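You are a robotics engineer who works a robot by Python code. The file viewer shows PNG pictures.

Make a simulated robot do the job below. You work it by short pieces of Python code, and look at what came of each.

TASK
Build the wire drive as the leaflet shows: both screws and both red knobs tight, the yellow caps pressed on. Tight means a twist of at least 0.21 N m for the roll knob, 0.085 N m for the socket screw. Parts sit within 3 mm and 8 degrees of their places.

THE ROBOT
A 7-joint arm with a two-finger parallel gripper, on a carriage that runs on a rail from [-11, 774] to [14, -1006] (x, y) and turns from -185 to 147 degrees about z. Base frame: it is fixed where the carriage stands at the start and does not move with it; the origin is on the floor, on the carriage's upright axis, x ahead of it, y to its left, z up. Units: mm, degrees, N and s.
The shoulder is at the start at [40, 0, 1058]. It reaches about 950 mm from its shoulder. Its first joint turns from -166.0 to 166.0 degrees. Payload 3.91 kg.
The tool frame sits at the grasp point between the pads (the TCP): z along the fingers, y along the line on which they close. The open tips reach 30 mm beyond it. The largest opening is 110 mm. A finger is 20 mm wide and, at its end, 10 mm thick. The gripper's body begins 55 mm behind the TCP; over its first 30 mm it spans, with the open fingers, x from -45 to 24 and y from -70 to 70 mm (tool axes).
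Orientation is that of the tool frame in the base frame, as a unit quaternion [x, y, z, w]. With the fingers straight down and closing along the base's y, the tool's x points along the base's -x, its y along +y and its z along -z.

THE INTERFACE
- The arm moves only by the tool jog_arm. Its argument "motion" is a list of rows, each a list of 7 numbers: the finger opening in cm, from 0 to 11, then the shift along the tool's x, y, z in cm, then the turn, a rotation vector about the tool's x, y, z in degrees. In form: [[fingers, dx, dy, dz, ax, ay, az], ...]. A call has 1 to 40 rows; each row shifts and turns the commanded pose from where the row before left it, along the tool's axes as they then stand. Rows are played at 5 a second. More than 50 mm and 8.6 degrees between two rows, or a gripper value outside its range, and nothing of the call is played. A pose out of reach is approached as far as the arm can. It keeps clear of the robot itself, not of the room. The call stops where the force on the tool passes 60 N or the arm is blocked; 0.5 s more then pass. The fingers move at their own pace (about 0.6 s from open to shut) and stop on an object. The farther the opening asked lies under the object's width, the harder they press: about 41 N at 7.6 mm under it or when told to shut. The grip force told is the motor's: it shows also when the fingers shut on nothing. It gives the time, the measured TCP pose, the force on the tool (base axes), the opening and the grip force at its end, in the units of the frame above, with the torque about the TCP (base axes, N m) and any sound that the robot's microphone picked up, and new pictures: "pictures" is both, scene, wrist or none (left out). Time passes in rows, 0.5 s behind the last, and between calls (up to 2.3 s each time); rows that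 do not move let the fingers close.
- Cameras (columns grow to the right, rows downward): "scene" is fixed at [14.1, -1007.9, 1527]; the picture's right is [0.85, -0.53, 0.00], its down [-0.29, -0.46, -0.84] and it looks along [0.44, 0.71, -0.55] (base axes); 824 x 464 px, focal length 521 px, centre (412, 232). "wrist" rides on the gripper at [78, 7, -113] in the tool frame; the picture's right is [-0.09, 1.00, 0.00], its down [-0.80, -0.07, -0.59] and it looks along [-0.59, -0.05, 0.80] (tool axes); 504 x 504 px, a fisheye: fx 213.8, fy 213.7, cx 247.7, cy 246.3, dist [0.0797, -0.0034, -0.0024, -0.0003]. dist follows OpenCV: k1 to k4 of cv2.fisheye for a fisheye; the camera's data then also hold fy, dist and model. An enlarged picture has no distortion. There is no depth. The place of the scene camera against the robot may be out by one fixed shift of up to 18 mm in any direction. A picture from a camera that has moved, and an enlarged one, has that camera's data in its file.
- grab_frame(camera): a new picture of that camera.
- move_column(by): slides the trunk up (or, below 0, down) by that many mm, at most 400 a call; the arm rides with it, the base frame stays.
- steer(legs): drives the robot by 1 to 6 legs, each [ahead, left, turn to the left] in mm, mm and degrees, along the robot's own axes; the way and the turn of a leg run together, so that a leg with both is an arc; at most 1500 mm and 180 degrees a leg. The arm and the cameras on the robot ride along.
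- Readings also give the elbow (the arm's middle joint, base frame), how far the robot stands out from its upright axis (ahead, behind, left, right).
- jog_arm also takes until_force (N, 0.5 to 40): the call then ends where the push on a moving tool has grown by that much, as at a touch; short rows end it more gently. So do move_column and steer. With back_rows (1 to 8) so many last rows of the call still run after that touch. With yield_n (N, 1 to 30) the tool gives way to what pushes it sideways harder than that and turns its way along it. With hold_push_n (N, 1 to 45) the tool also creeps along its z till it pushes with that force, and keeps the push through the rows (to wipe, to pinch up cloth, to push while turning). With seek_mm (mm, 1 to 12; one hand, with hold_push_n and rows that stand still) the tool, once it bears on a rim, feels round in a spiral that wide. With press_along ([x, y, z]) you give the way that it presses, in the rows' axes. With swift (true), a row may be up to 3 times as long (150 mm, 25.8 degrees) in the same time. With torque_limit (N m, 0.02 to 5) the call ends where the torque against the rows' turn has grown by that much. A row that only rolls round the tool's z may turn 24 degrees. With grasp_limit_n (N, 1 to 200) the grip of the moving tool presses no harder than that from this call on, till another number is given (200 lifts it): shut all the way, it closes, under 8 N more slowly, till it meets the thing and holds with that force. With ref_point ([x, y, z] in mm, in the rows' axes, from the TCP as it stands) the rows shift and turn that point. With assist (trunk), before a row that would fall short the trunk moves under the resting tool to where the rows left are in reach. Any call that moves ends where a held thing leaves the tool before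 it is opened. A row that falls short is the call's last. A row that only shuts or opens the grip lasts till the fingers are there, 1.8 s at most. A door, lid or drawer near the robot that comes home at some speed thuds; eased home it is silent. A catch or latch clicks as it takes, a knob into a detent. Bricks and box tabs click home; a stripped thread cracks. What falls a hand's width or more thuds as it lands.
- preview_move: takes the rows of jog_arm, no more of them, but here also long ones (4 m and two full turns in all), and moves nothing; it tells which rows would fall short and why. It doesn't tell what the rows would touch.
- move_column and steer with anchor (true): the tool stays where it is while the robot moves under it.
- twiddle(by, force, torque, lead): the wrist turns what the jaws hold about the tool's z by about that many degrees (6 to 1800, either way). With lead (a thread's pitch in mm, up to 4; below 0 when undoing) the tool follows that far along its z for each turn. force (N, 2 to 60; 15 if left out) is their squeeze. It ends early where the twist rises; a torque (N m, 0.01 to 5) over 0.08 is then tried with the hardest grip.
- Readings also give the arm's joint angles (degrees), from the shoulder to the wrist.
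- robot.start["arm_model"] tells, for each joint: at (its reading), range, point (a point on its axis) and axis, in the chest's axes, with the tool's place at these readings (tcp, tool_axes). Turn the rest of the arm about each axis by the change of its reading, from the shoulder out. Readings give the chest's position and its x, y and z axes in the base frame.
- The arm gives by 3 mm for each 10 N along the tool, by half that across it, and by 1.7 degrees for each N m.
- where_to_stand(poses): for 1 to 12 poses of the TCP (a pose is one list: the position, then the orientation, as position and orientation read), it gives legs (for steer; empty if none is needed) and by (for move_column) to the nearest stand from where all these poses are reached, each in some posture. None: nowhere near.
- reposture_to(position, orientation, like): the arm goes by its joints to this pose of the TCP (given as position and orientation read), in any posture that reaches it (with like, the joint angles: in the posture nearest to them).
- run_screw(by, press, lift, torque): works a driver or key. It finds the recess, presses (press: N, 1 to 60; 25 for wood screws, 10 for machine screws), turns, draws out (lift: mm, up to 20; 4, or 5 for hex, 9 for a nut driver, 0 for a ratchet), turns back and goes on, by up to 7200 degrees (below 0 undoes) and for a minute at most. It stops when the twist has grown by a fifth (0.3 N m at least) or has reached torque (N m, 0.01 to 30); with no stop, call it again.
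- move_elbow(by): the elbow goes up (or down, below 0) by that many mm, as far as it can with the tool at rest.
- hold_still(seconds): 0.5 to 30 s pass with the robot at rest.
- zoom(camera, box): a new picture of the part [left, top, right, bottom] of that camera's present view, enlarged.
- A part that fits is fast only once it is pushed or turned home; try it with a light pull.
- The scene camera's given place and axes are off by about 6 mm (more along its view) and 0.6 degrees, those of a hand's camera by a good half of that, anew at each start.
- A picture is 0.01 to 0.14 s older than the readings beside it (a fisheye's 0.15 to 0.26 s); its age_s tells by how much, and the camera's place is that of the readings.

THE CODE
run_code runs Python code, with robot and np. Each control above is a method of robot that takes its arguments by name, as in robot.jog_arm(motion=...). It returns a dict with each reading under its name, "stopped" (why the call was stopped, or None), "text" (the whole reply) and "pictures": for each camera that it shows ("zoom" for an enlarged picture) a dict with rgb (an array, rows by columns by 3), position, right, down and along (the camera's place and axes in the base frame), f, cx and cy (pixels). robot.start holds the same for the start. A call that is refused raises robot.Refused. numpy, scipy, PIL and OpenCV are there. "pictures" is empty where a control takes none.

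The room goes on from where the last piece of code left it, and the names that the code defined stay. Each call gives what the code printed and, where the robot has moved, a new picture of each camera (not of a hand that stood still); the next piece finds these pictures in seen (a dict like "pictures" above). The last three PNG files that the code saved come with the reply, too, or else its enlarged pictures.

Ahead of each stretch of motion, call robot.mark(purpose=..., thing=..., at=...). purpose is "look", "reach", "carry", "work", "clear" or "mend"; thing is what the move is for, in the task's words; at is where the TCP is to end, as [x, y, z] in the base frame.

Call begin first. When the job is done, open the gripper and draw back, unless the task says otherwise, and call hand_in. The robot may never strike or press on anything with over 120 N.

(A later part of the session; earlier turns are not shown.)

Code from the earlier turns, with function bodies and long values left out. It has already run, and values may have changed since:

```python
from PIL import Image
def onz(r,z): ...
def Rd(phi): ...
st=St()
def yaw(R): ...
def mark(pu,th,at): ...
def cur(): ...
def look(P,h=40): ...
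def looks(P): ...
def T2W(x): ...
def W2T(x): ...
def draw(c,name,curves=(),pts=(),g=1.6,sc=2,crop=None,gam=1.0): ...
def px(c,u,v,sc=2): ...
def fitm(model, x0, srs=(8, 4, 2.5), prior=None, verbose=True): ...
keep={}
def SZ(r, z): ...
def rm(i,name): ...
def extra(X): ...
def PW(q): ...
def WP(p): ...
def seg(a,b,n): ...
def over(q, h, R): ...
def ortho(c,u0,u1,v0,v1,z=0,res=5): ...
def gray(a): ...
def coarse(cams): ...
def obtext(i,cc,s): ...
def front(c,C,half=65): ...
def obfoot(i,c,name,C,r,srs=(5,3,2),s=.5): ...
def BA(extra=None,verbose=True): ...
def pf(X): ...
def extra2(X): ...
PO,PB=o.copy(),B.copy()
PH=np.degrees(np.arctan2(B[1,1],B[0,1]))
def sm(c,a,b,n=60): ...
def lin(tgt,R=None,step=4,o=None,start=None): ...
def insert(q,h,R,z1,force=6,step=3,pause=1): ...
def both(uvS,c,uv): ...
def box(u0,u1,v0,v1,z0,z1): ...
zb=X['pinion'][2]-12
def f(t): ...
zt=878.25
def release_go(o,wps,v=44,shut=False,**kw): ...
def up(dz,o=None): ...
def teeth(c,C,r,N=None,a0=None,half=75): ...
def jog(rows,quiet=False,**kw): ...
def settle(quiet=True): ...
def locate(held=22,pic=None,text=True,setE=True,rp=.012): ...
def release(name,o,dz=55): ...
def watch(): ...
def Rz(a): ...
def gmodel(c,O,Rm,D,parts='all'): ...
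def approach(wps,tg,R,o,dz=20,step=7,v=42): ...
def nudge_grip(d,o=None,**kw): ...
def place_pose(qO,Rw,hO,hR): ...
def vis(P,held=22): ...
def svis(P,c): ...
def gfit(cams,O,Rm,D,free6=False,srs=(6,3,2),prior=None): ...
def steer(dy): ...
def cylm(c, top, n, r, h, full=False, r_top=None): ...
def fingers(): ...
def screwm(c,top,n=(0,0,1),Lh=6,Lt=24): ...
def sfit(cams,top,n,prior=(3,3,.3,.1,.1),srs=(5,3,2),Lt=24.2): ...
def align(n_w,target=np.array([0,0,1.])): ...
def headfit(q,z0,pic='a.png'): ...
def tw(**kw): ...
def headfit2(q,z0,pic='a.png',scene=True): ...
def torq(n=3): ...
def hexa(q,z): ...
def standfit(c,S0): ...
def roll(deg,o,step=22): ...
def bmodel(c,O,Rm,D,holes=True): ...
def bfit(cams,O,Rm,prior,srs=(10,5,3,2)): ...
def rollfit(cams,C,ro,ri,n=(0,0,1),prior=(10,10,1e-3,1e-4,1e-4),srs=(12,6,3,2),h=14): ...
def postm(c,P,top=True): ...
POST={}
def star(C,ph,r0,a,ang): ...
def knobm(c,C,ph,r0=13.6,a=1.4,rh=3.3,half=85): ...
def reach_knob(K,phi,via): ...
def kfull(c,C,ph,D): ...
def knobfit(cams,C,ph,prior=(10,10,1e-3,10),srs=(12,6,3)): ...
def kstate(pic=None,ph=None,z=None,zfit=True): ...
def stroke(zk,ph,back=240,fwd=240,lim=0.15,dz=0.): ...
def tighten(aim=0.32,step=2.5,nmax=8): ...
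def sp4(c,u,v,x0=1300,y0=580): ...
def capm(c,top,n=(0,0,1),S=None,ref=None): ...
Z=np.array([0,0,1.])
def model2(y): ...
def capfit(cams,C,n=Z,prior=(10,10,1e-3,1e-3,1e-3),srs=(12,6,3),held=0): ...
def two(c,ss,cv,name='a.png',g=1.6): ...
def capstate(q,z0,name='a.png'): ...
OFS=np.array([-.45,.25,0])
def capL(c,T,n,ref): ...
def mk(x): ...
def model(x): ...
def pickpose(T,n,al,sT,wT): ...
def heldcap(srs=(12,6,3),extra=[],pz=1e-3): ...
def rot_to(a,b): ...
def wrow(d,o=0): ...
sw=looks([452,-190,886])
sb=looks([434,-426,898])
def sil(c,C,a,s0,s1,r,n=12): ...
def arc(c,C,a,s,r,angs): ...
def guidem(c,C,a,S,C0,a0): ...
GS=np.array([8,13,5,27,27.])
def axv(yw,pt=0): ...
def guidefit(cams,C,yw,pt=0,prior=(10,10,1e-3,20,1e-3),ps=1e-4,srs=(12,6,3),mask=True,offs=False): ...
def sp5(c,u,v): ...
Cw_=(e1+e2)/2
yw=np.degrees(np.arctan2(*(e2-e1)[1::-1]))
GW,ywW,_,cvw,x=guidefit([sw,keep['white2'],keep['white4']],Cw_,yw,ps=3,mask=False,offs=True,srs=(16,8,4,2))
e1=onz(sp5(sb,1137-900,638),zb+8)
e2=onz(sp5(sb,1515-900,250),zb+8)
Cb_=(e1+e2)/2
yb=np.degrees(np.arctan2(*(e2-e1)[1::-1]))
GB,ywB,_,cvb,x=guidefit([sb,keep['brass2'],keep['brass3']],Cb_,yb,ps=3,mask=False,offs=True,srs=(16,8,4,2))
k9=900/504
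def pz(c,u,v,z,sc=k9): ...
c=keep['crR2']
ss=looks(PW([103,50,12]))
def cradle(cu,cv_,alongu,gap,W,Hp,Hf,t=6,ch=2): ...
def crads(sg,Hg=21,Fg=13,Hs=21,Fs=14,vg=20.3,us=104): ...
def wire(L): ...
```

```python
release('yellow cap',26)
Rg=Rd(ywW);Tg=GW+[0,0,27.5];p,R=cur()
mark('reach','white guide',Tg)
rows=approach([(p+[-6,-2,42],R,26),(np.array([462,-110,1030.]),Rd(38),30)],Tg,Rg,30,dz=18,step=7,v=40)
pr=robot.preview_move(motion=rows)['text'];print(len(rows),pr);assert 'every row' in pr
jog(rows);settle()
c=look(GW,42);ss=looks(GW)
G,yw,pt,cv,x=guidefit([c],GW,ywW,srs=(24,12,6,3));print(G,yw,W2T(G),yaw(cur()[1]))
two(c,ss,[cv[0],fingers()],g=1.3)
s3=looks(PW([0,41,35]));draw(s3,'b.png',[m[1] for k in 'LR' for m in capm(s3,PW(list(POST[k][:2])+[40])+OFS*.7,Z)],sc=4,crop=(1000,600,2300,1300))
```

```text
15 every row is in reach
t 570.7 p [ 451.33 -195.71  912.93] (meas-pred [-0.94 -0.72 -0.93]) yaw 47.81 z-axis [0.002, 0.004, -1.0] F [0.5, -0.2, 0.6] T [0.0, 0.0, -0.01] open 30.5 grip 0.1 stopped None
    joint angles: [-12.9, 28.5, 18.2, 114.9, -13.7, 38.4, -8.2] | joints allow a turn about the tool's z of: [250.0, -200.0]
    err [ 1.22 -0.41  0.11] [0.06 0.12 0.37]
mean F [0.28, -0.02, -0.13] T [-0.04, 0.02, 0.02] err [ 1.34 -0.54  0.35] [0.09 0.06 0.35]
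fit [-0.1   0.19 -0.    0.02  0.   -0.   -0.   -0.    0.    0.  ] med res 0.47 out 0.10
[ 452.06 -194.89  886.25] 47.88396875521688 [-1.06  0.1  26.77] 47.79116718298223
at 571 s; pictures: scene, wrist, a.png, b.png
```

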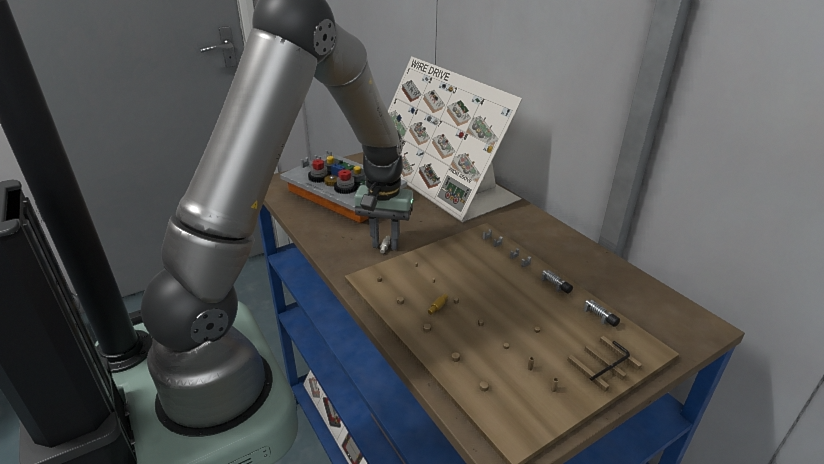

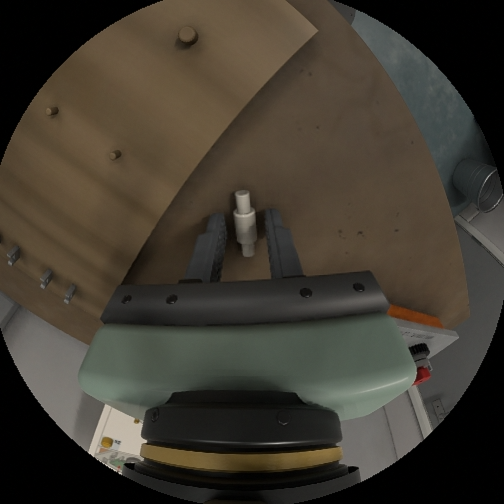

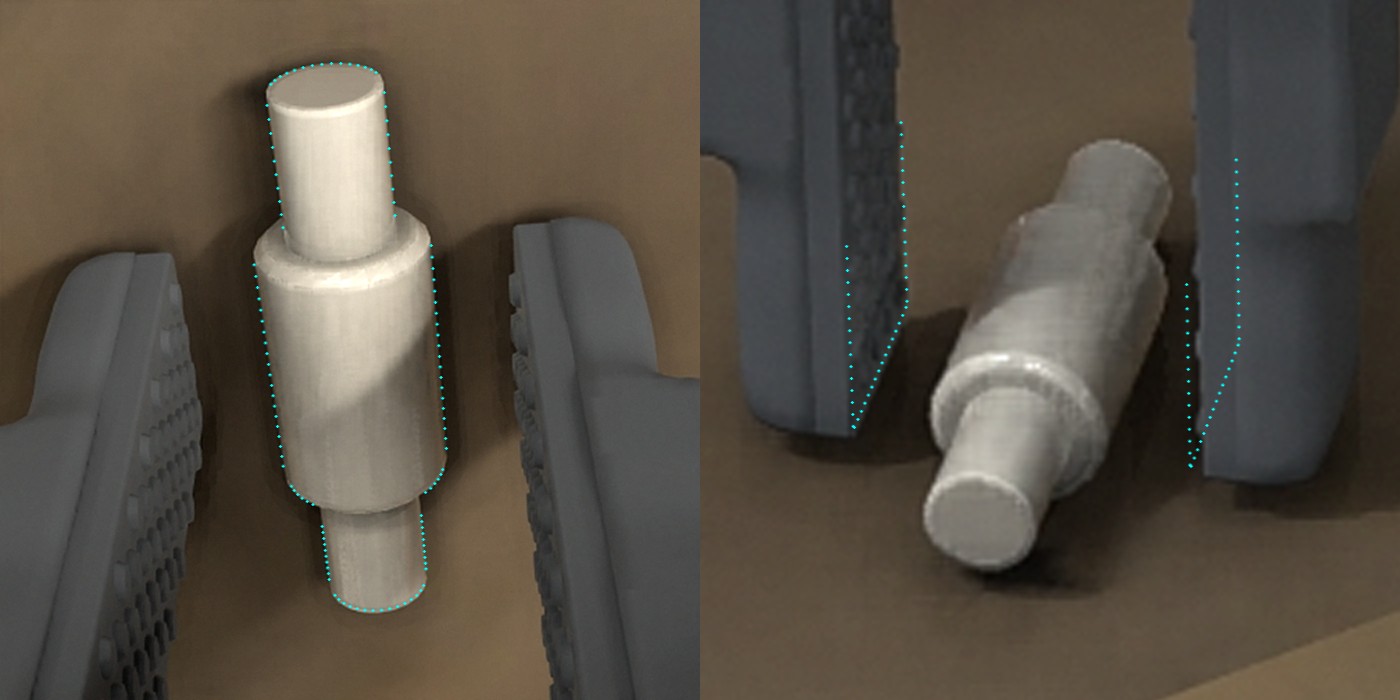

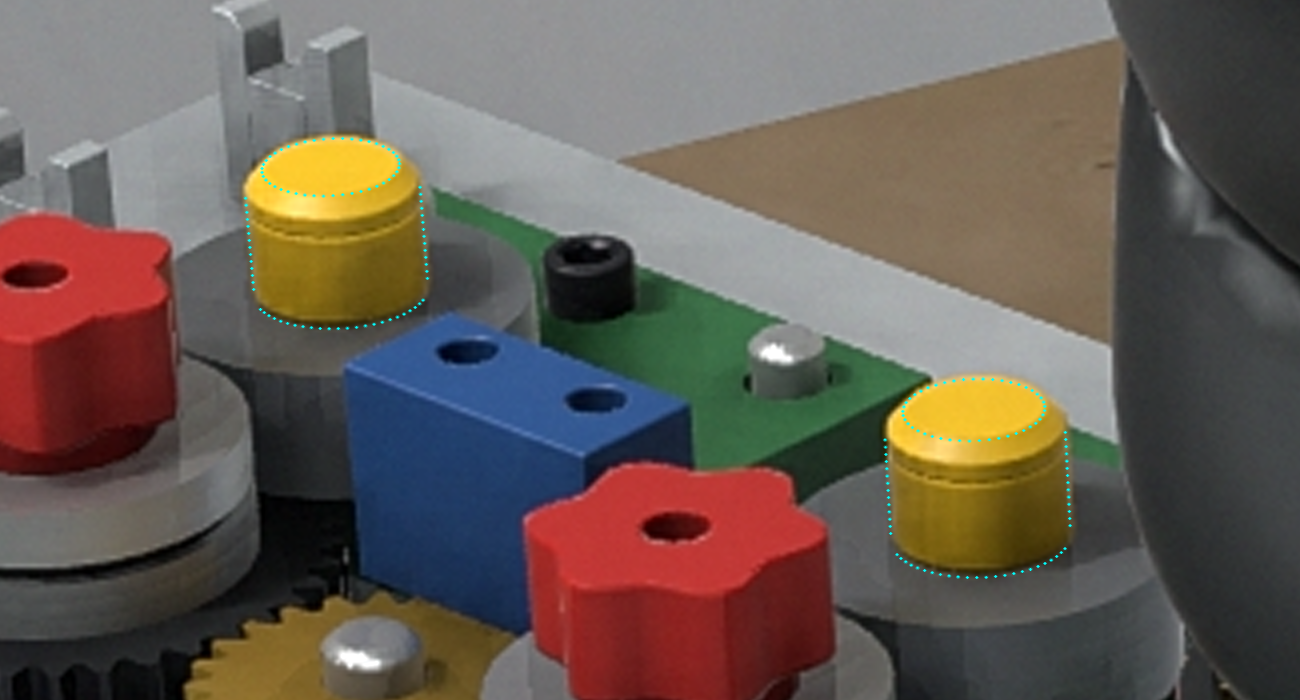

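```python
nudge_grip([-.9,.25,0]);settle()
c=look(T2W([0,0,26.5]),42);ss=looks(GW)
G,yw,pt,cv,x=guidefit([c,ss],GW,ywW,prior=(10,10,.3,20,3),srs=(12,6,3));R=cur()[1];hG=W2T(G);ha=R.T@axv(yw,pt);print(G,yw,pt,hG,ha)
two(c,ss,[cv[0],cv[1]+fingers()],g=1.3)
```

```text
t 572.2 p [ 451.58 -194.71  912.36] (meas-pred [-0.27  0.49 -1.04]) yaw 47.77 z-axis [0.004, 0.004, -1.0] F [0.6, 0.2, 0.8] T [0.0, 0.01, -0.01] open 14.3 grip 41.0 stopped None
    mean force: [0.0, 0.18, 0.53] | joint angles: [-12.9, 28.6, 18.2, 114.7, -13.7, 38.5, -8.2] | joints allow a turn about the tool's z of: [240.0, -200.0]
    err [ 1.06  0.03 -0.73] [0.1  0.03 0.33]
mean F [0.26, -0.21, 0.29] T [0.03, 0.01, -0.04] err [ 1.06  0.03 -0.73] [0.1  0.03 0.33]
fit [-0.2   0.74 -1.27  0.06  1.1  -0.   -0.   -0.    0.    0.  ] med res 0.26 out 0.19
[ 451.95 -194.34  884.98] 47.91647062157396 1.1049027643368734 [-0.33 -0.15 27.14] [-1.    0.   -0.01]
at 573 s; pictures: scene, wrist, a.png
```

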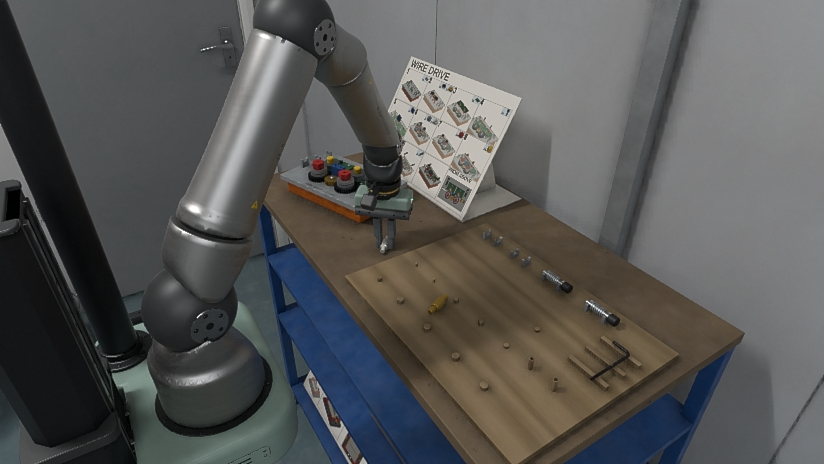

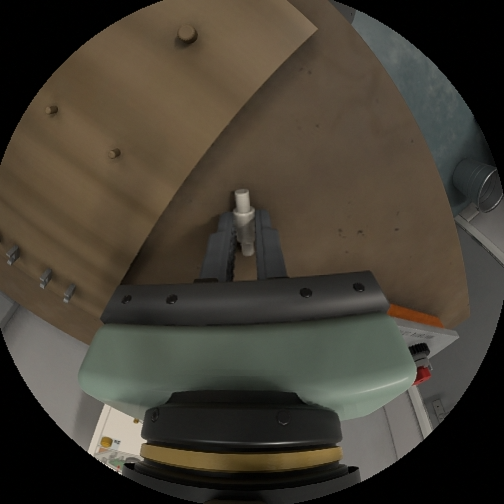

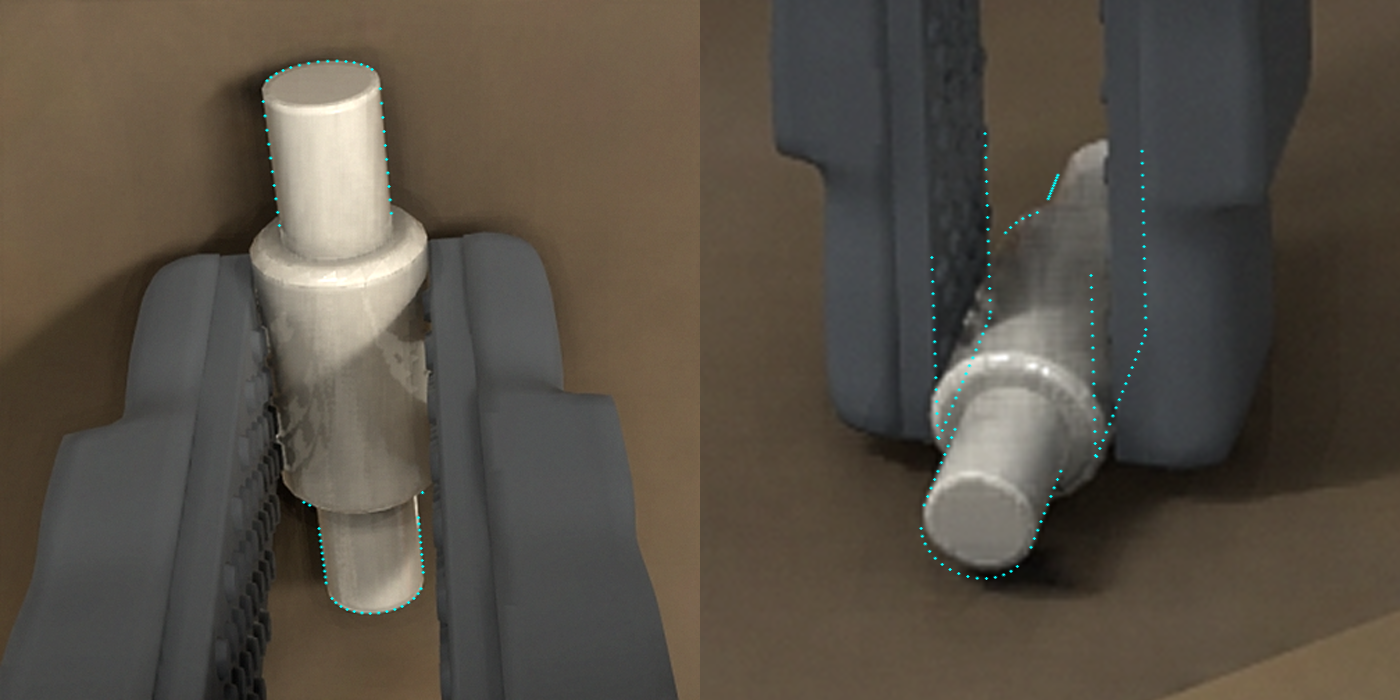

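```python
G,yw,pt,cv,x=guidefit([c],GW+[0,0,.2],ywW,prior=(10,10,1e-3,20,1e-3),srs=(12,6,3));R=cur()[1];hG=W2T(G);ha=R.T@axv(yw,pt);print(G,yw,pt,hG,ha)
def guide_R(ha,phi):
    R0=Rd(phi);return rot_to(R0@ha,axv(phi))@R0
Rg=guide_R(ha,PH+90);qG=[-103,20.5];tg=over(qG+[31],hG,Rg);p,R=cur()
mark('carry','white guide',over(qG+[18],hG,Rg))
rows=approach([(p+[0,-4,60],R,0),(np.array([440,-120,1030.]),Rd(68),0),(np.array([428,60,1038.]),Rd(100),0)],tg,Rg,0,dz=14,step=7,v=42)
pr=robot.preview_move(motion=rows)['text'];print(len(rows),pr);assert 'every row' in pr
jog(rows);settle()
locate(held=14,pic='b.png')
def heldguide(ss=None,pz=1e-3):
    c=look(T2W(hG),42);R=cur()[1];a=R@ha
    G,yw,pt,cv,x=guidefit([c]+([ss] if ss else []),T2W(hG),np.degrees(np.arctan2(a[1],a[0])),np.degrees(np.arcsin(a[2])),prior=(10,10,pz,20,1e-3),srs=(8,4,2))
    print('tool',W2T(G),'plate',WP(G),'yaw-PH %.2f pitch %.2f'%(yw-PH,pt));return c,G,yw,pt,cv
ss=looks(T2W(hG));c,G,yw,pt,cv=heldguide()
two(c,ss,[cv[0]+wire(crads(-1,vg=20.5)),[m[1] for m in guidem(ss,G,axv(yw,pt),GS,G,axv(yw,pt))]+wire(crads(-1,vg=20.5))])
```

```text
fit [-0.78  0.27 -0.    0.01 -0.   -0.   -0.   -0.   -0.    0.  ] med res 0.50 out 0.02
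[ 451.38 -194.82  886.45] 47.86672356473256 -7.86769472797268e-06 [ 0.4  -0.05 25.67] [-1.    0.    0.01]
16 every row is in reach
t 576.3 p [425.44 150.73 984.72] (meas-pred [0.04 0.8  0.38]) yaw 110.08 z-axis [-0.002, 0.001, -1.0] F [-0.5, 0.1, 0.5] T [0.0, 0.01, 0.0] open 14.3 grip 40.6 stopped None
    joint angles: [-42.0, 55.4, 31.5, 55.5, -26.3, 75.3, -41.8] | joints allow a turn about the tool's z of: [240.0, -140.0]
    err [-0.8   0.5   0.38] [-0.18  0.02  0.32]
mean F [-0.19, -0.34, -0.15] T [-0.01, -0.01, 0.02] err [-0.75  0.36  0.84] [-0.17  0.02  0.31]
locate [ 0.47 -1.06 -0.37  0.    0.    0.02] ncc 0.99 med [(0, 0.22), (1, 0.29), (2, 0.07), (3, 0.32), (6, 0.82)]
fit [-0.15 -0.03 -0.    0.3  -0.   -0.   -0.   -0.   -0.    0.  ] med res 0.42 out 0.18
tool [ 0.38  0.1  25.67] plate [-102.37   20.69   31.3 ] yaw-PH 90.30 pitch -0.24
at 577 s; pictures: scene, wrist, b.png, a.png
```

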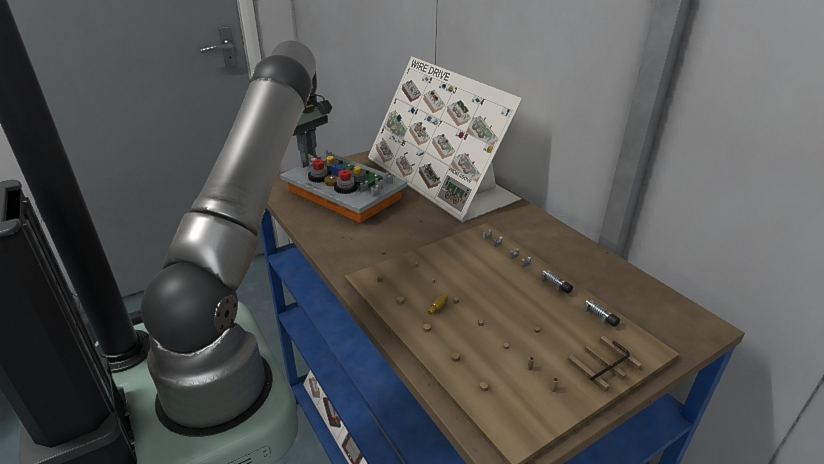

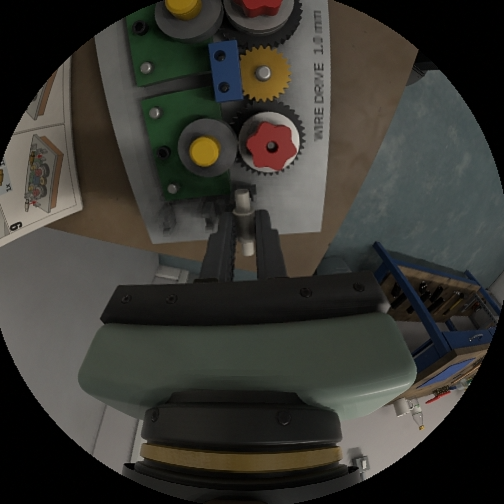

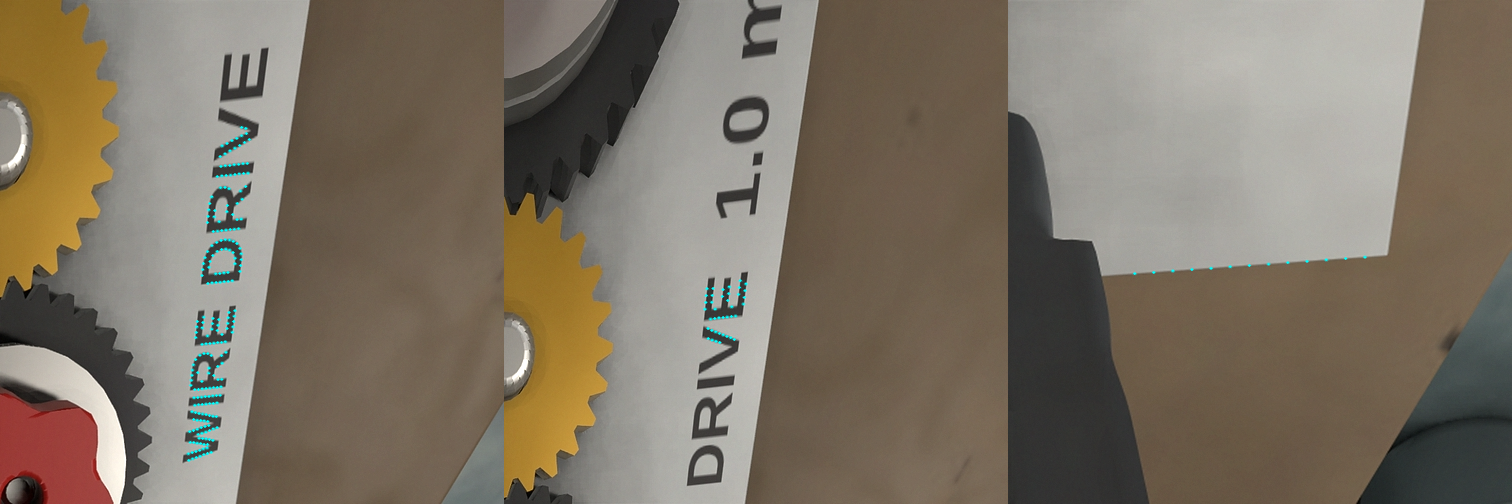

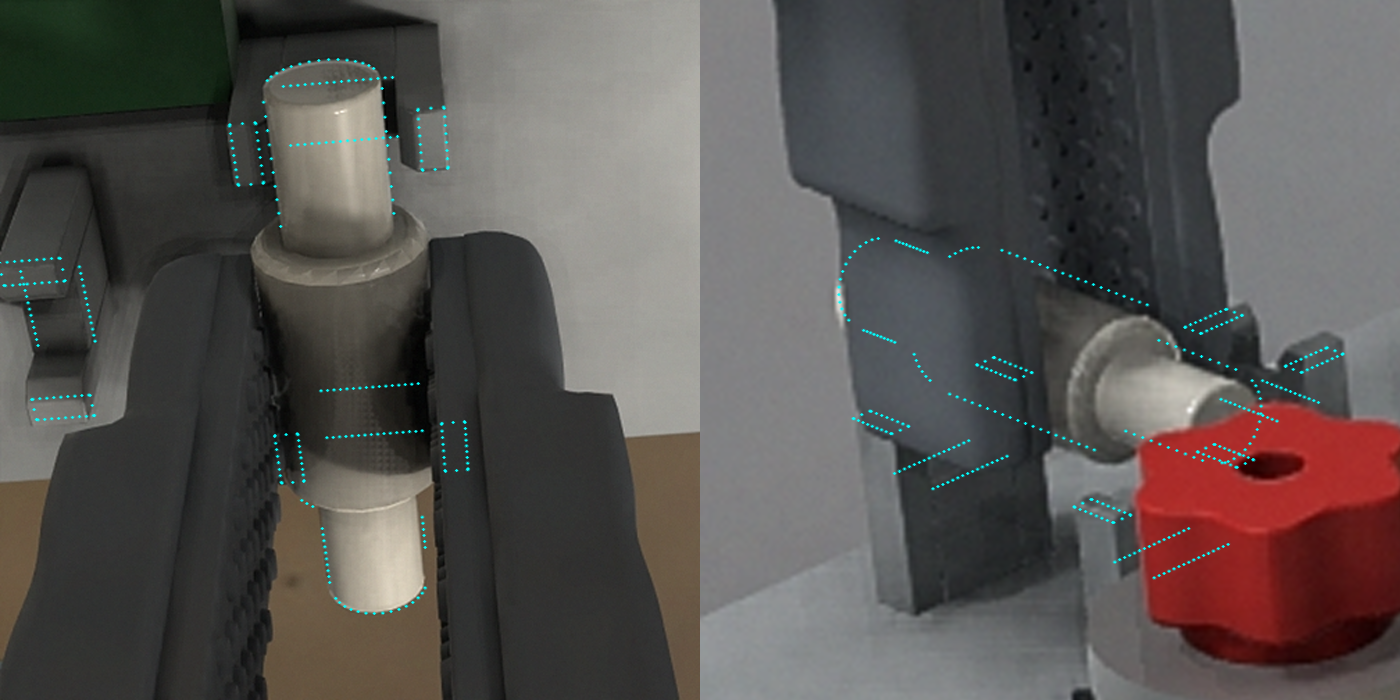

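```python
hG=np.array([-.25,0.,26.8]);ha=cur()[1].T@axv(yw-.15,0.0)
Rg=guide_R(ha,PH+90);print(WP(T2W(hG)))
r=insert([-103,20.45],hG,Rg,17.3,force=4,step=2);settle()
ss=looks(PW([-103,20.5,20]));c,G,yw,pt,cv=heldguide()
G0=PW([-103,20.45,18]);a0=axv(PH+90)
two(c,ss,[cv[0]+wire(crads(-1,vg=20.5)),[m[1] for m in guidem(ss,G0+OFS*.7,a0,GS,G0,a0)]])
```

```text
[-103.     20.79   30.17]
t 579.5 p [425.37 150.63 973.74] (meas-pred None) yaw 110.05 z-axis [-0.001, 0.002, -1.0] F [0.5, -0.5, 0.0] T [0.04, -0.02, -0.02] open 14.3 grip 41.2 stopped stopped in row 10: the force on the tool changed by as much as was asked; the commanded pose now lies on the row's line, as far along as the tool got
    joint angles: [-41.8, 55.7, 31.3, 56.5, -26.4, 73.8, -41.6] | joints allow a turn about the tool's z of: [240.0, -140.0] | stopped in row 10: the force on the tool changed by as much as was asked; the commanded pose now lies on the row's line, as far along as the tool got
    err [0. 0. 0.] [0. 0. 0.]
held at [-104.17   20.65   19.24]
mean F [-0.05, 0.06, 0.32] T [0.03, -0.03, -0.02] err [ 0.   -0.01 -0.  ] [-0.01 -0.   -0.  ]
fit [ 0.12 -0.1   0.    0.01  0.    0.   -0.    0.    0.    0.  ] med res 0.33 out 0.11
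tool [-0.12 -0.08 26.8 ] plate [-104.03   20.73   19.24] yaw-PH 90.13 pitch 0.03
at 580 s; pictures: scene, wrist, a.png
```

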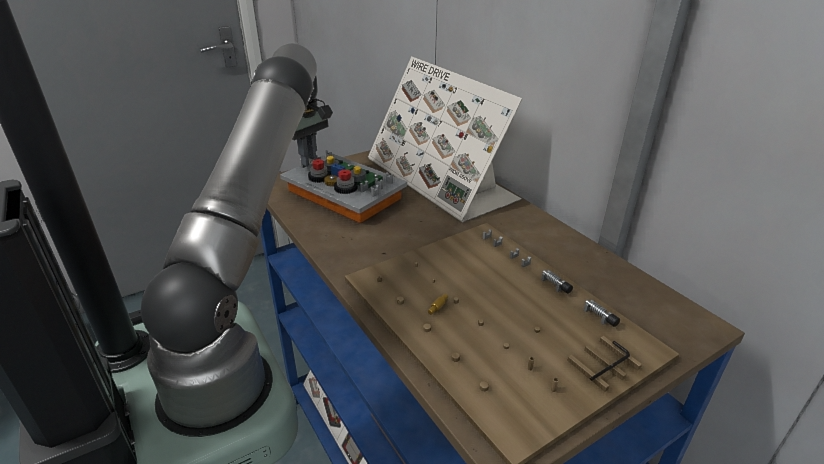

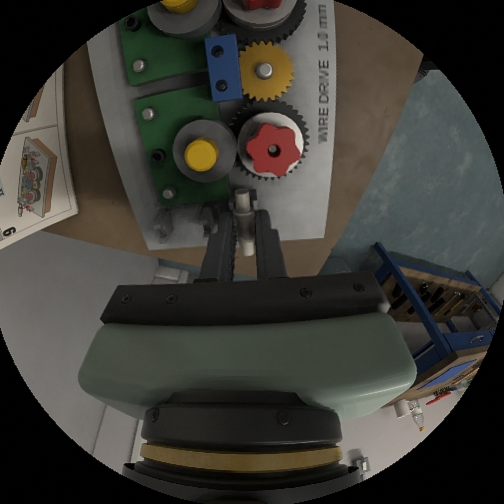

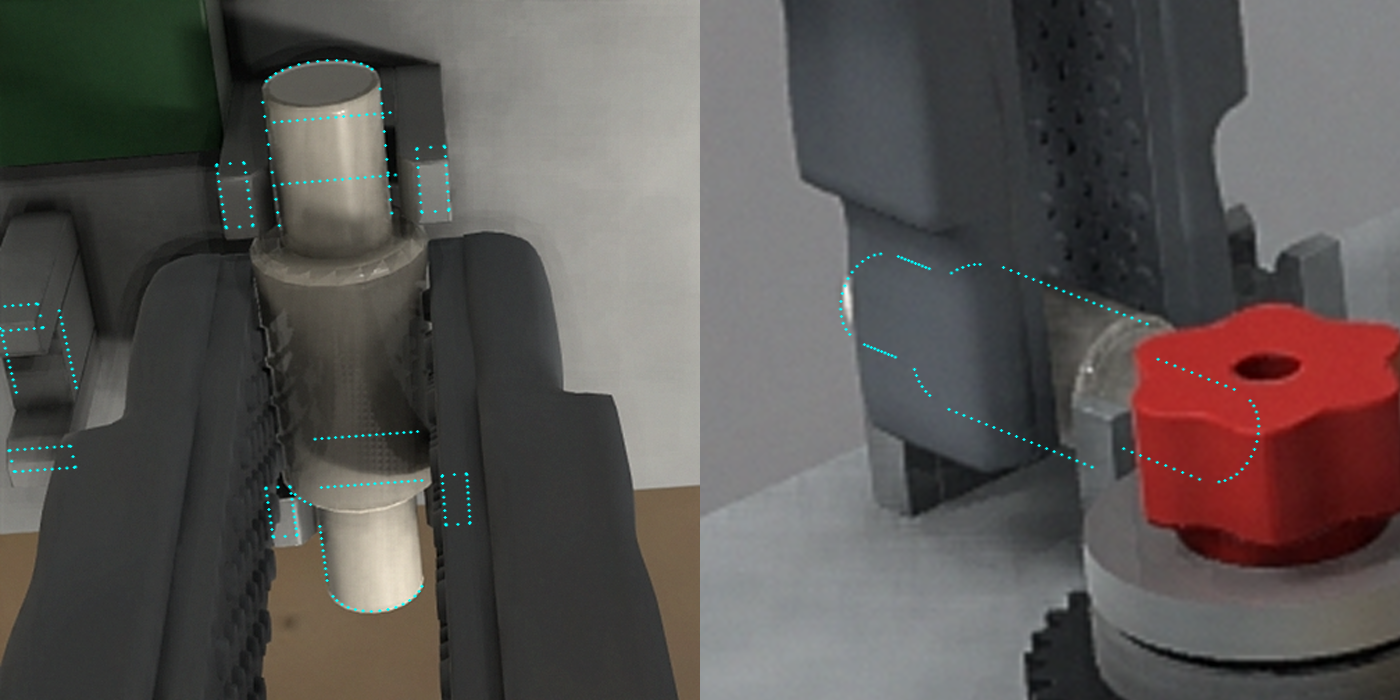

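```python
locate(held=14);c,G,yw,pt,cv=heldguide()
keep['crL5']=look(PW([-104,70,15]),42)
draw(keep['crL5'],'a.png',wire(crads(-1,vg=20.5,Hs=22,Fs=15)),sc=2.4,g=2.2)
```

```text
locate [ 0.54 -0.94  0.18  0.01  0.    0.02] ncc 0.97 med [(0, 0.23), (1, 0.32), (2, 0.3), (3, 0.53), (6, 1.15)]
fit [ 0.11 -0.11  0.    0.06  0.    0.   -0.    0.    0.    0.  ] med res 0.25 out 0.11
tool [-0.11 -0.07 26.8 ] plate [-102.95   20.9    19.42] yaw-PH 90.19 pitch 0.04
at 580 s; pictures: a.png
```

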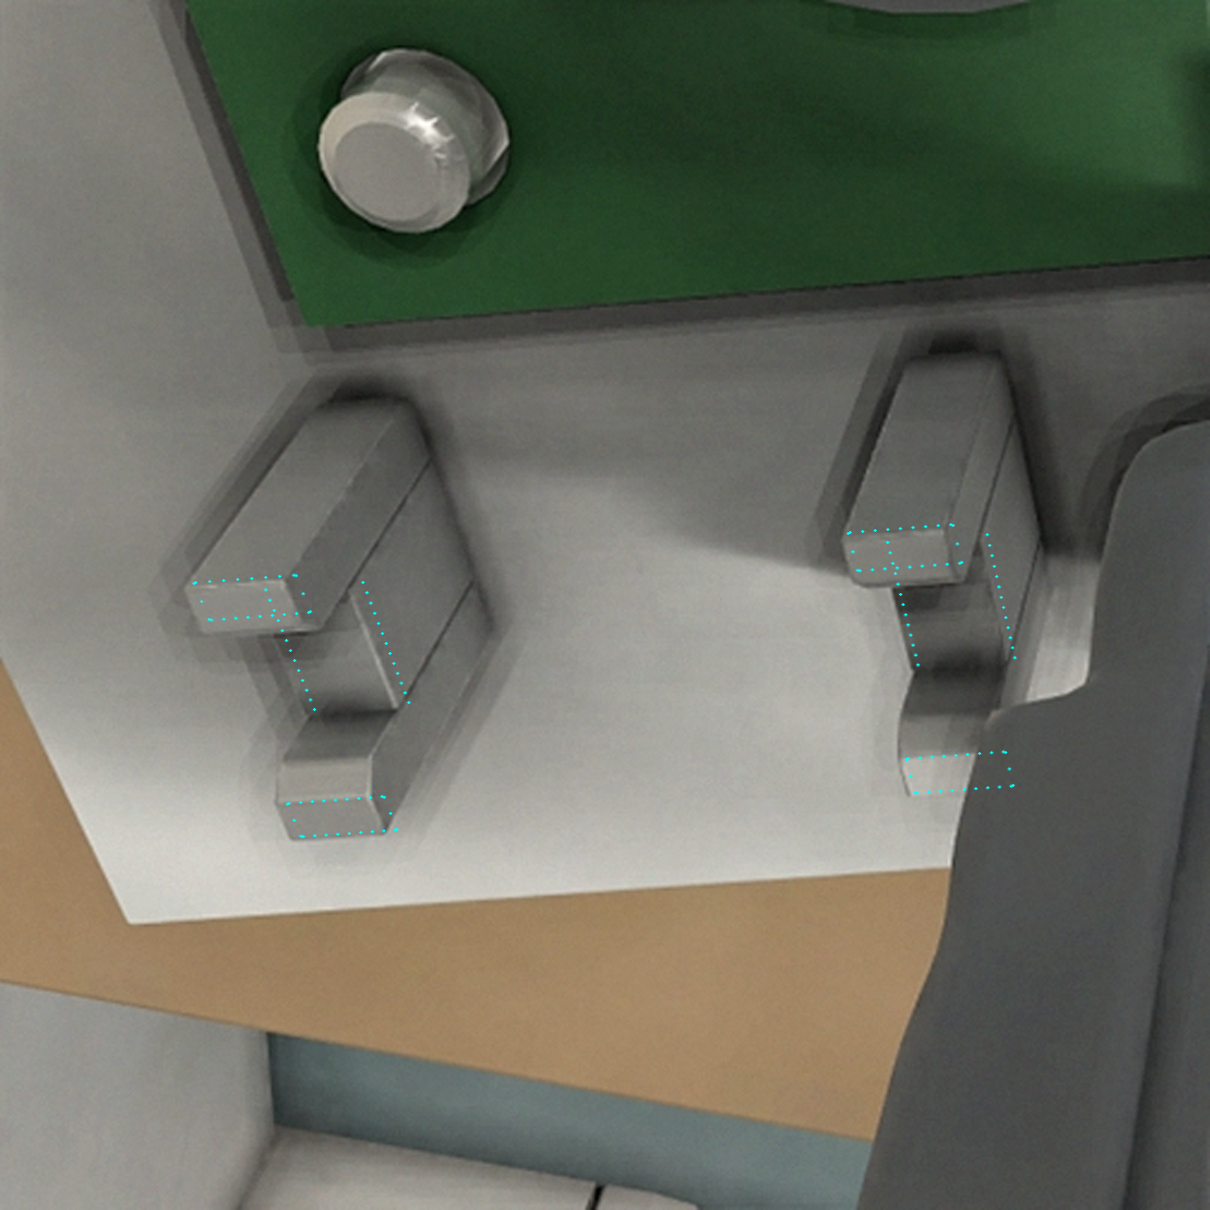

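```python
a=axv(ywB);b=np.cross(Z,a)
pg=[onz(px(keep['brass2'],490,485,1.2),zb+6),onz(px(keep['brass3'],335,562,1.2),zb+6)]
for P in pg: print(P,(P-GB)@a,(P-GB)@b)
assert all(abs((P-GB)@a)>18 or abs((P-GB)@b)>33 for P in pg)
release('white guide',24)
Rg=Rd(ywB);Tg=GB+[0,0,27.5];p,R=cur()
mark('reach','brass guide',Tg)
rows=approach([(p+[0,0,30],R,24),(p+[0,-40,62],Rd(106),26),(np.array([430,-150,1035.]),Rd(65),28)],Tg,Rg,28,dz=18,step=7,v=46)
pr=robot.preview_move(motion=rows)['text'];print(len(rows),pr);assert 'every row' in pr
jog(rows);settle()
c=look(GB,42);ss=looks(GB)
G,yw,pt,cv,x=guidefit([c],GB,ywB,srs=(24,12,6,3));print(G,yw,W2T(G),yaw(cur()[1]))
two(c,ss,[cv[0],fingers()],g=1.6)
G0=PW([-103,20.6,18.3]);a0=axv(PH+90);s3=looks(G0);draw(s3,'b.png',[m[1] for m in guidem(s3,G0+OFS*.7,a0,GS,G0,a0)],sc=4,crop=(1200,600,2100,1300))
```

```text
[ 384.19 -380.39  896.23] -26.300850319260935 60.29522158767004
[ 469.98 -428.41  896.23] 32.132669329034464 -18.77210411367556
20 every row is in reach
t 585.0 p [ 432.83 -423.88  925.61] (meas-pred [-0.15  0.67 -0.13]) yaw 24.35 z-axis [0.001, 0.002, -1.0] F [-0.2, 0.0, 0.6] T [-0.01, 0.01, 0.02] open 28.5 grip 0.1 stopped None
    joint angles: [8.5, 18.5, 7.3, 127.7, -3.8, 34.0, -23.0] | joints allow a turn about the tool's z of: [260.0, -200.0]
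    err [ 0.12  0.23 -0.04] [ 0.09 -0.03  0.06]
mean F [0.0, -0.04, -0.26] T [-0.01, -0.01, -0.01] err [-0.04  0.22  0.06] [ 0.09 -0.03  0.06]
fit [ 0.03  0.32 -0.   -0.02  0.   -0.   -0.   -0.   -0.    0.  ] med res 0.24 out 0.05
[ 433.01 -424.2   898.23] 24.276535299404255 [-0.09 -0.47 27.43] 24.351672518697903
at 585 s; pictures: scene, wrist, a.png, b.png
```

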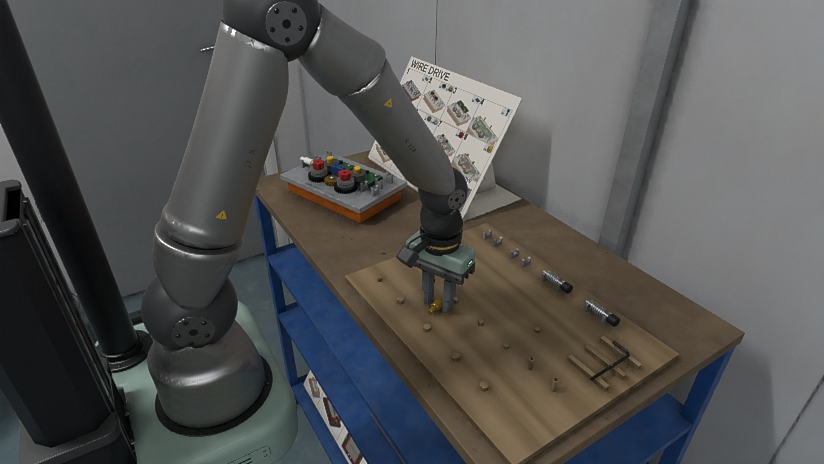

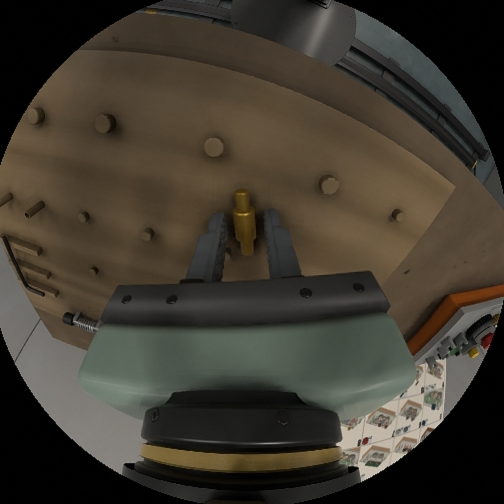

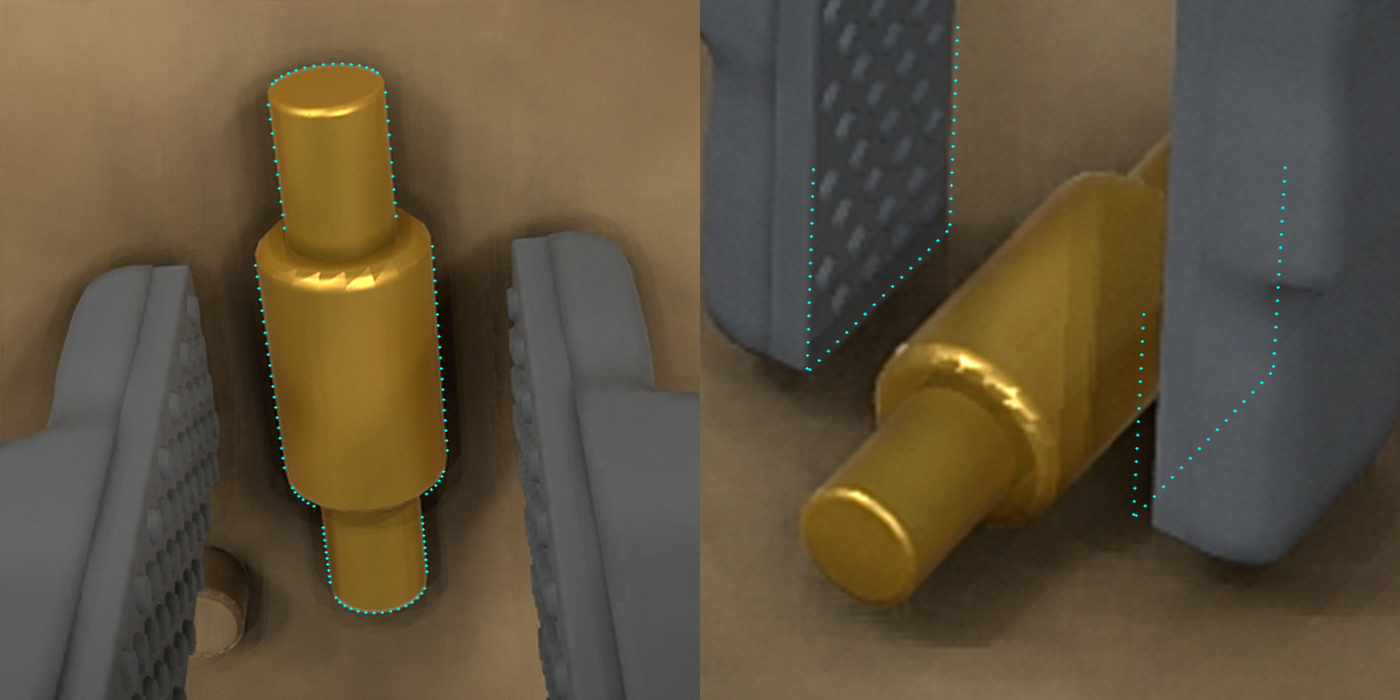

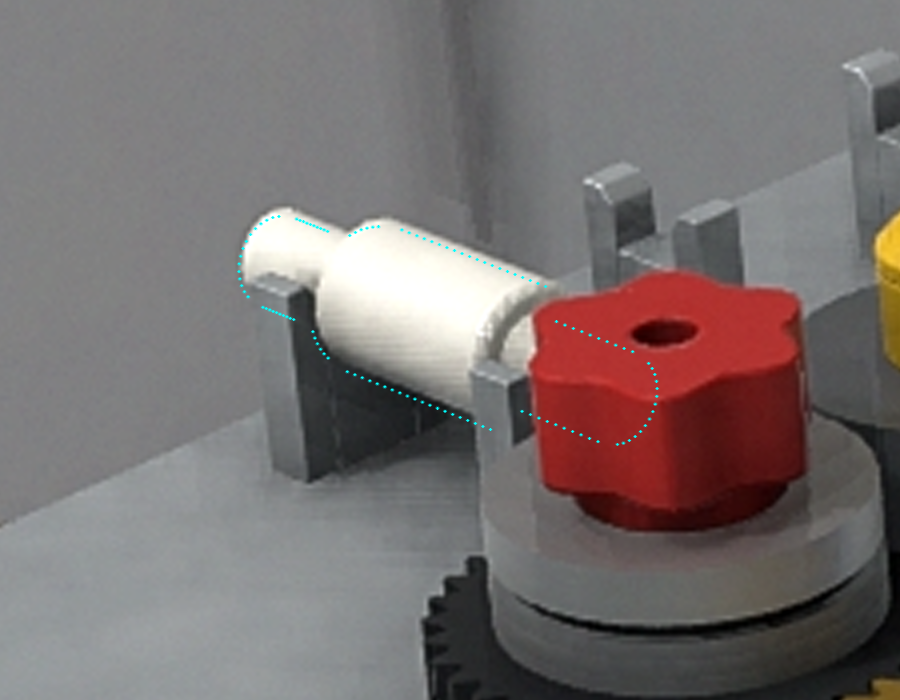

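```python
nudge_grip([0,-.33,.6]);settle()
c=look(T2W([0,0,26.5]),42)
G,yw,pt,cv,x=guidefit([c],T2W([0,-.1,26.8]),ywB,prior=(10,10,1e-3,20,1e-3),srs=(12,6,3));R=cur()[1];hG=W2T(G);ha=R.T@axv(yw,pt);print(G,yw,pt,hG,ha)
assert 13<st.r['opening']<16 and abs(hG[0])<2
Rg=guide_R(ha,PH+90);qG=[103,20.35];tg=over(qG+[31],hG,Rg);p,R=cur()
mark('carry','brass guide',over(qG+[18.7],hG,Rg))
rows=approach([(p+[0,4,50],R,0),(np.array([468,-220,1025.]),Rd(68),0)],tg,Rg,0,dz=14,step=7,v=42)
pr=robot.preview_move(motion=rows)['text'];print(len(rows),pr);assert 'every row' in pr
jog(rows);settle()
locate(held=14,pic='b.png')
ss=looks(T2W(hG));c,G,yw,pt,cv=heldguide()
W=wire(crads(1,vg=20.35,Hg=21.5,Fg=13.8,Hs=22.5,Fs=15.5))
two(c,ss,[cv[0]+W,[m[1] for m in guidem(ss,G,axv(yw,pt),GS,G,axv(yw,pt))]+W])
```

```text
t 586.5 p [ 432.74 -423.96  925.47] (meas-pred [-0.19  0.31  0.63]) yaw 24.35 z-axis [0.0, 0.002, -1.0] F [0.4, 0.7, 0.6] T [0.01, 0.04, 0.01] open 14.4 grip 40.6 stopped None
    mean force: [-0.1, 0.07, -0.02] | joint angles: [8.5, 18.4, 7.3, 127.7, -3.8, 34.0, -23.0] | joints allow a turn about the tool's z of: [260.0, -200.0]
    err [-0.18  0.53  0.66] [ 0.09 -0.02  0.06]
mean F [-0.13, 0.38, 0.0] T [0.02, -0.01, 0.02] err [-0.18  0.53  0.66] [ 0.09 -0.02  0.06]
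fit [-0.15 -0.02 -0.   -0.   -0.   -0.   -0.   -0.   -0.    0.  ] med res 0.26 out 0.04
[ 432.6  -423.95  898.81] 24.292279358735872 -7.579801521910041e-06 [ 0.14 -0.06 26.8 ] [-1. -0.  0.]
18 every row is in reach
t 590.9 p [497.03 -43.12 985.62] (meas-pred [0.71 0.46 0.13]) yaw 110.17 z-axis [0.001, -0.003, -1.0] F [-0.1, 0.3, -0.5] T [0.0, -0.02, 0.03] open 14.4 grip 41.2 stopped None
    joint angles: [-19.9, 39.4, 29.3, 84.9, -20.9, 61.4, -56.5] | joints allow a turn about the tool's z of: [280.0, -140.0]
    err [0.16 0.91 1.35] [-0.15 -0.09 -0.01]
mean F [0.11, 0.04, -1.12] T [0.02, -0.05, -0.01] err [0.12 0.71 1.49] [-0.15 -0.09 -0.03]
locate [ 1.   -0.52 -1.39 -0.   -0.01  0.02] ncc 0.98 med [(1, 0.2), (4, 0.22), (5, 1.37), (7, 0.19)]
fit [-0.08  0.26 -0.    0.03 -0.   -0.   -0.   -0.   -0.    0.  ] med res 0.20 out 0.14
tool [-0.14 -0.07 26.8 ] plate [103.61  21.86  29.84] yaw-PH 89.96 pitch -0.27
at 591 s; pictures: scene, wrist, b.png, a.png
```

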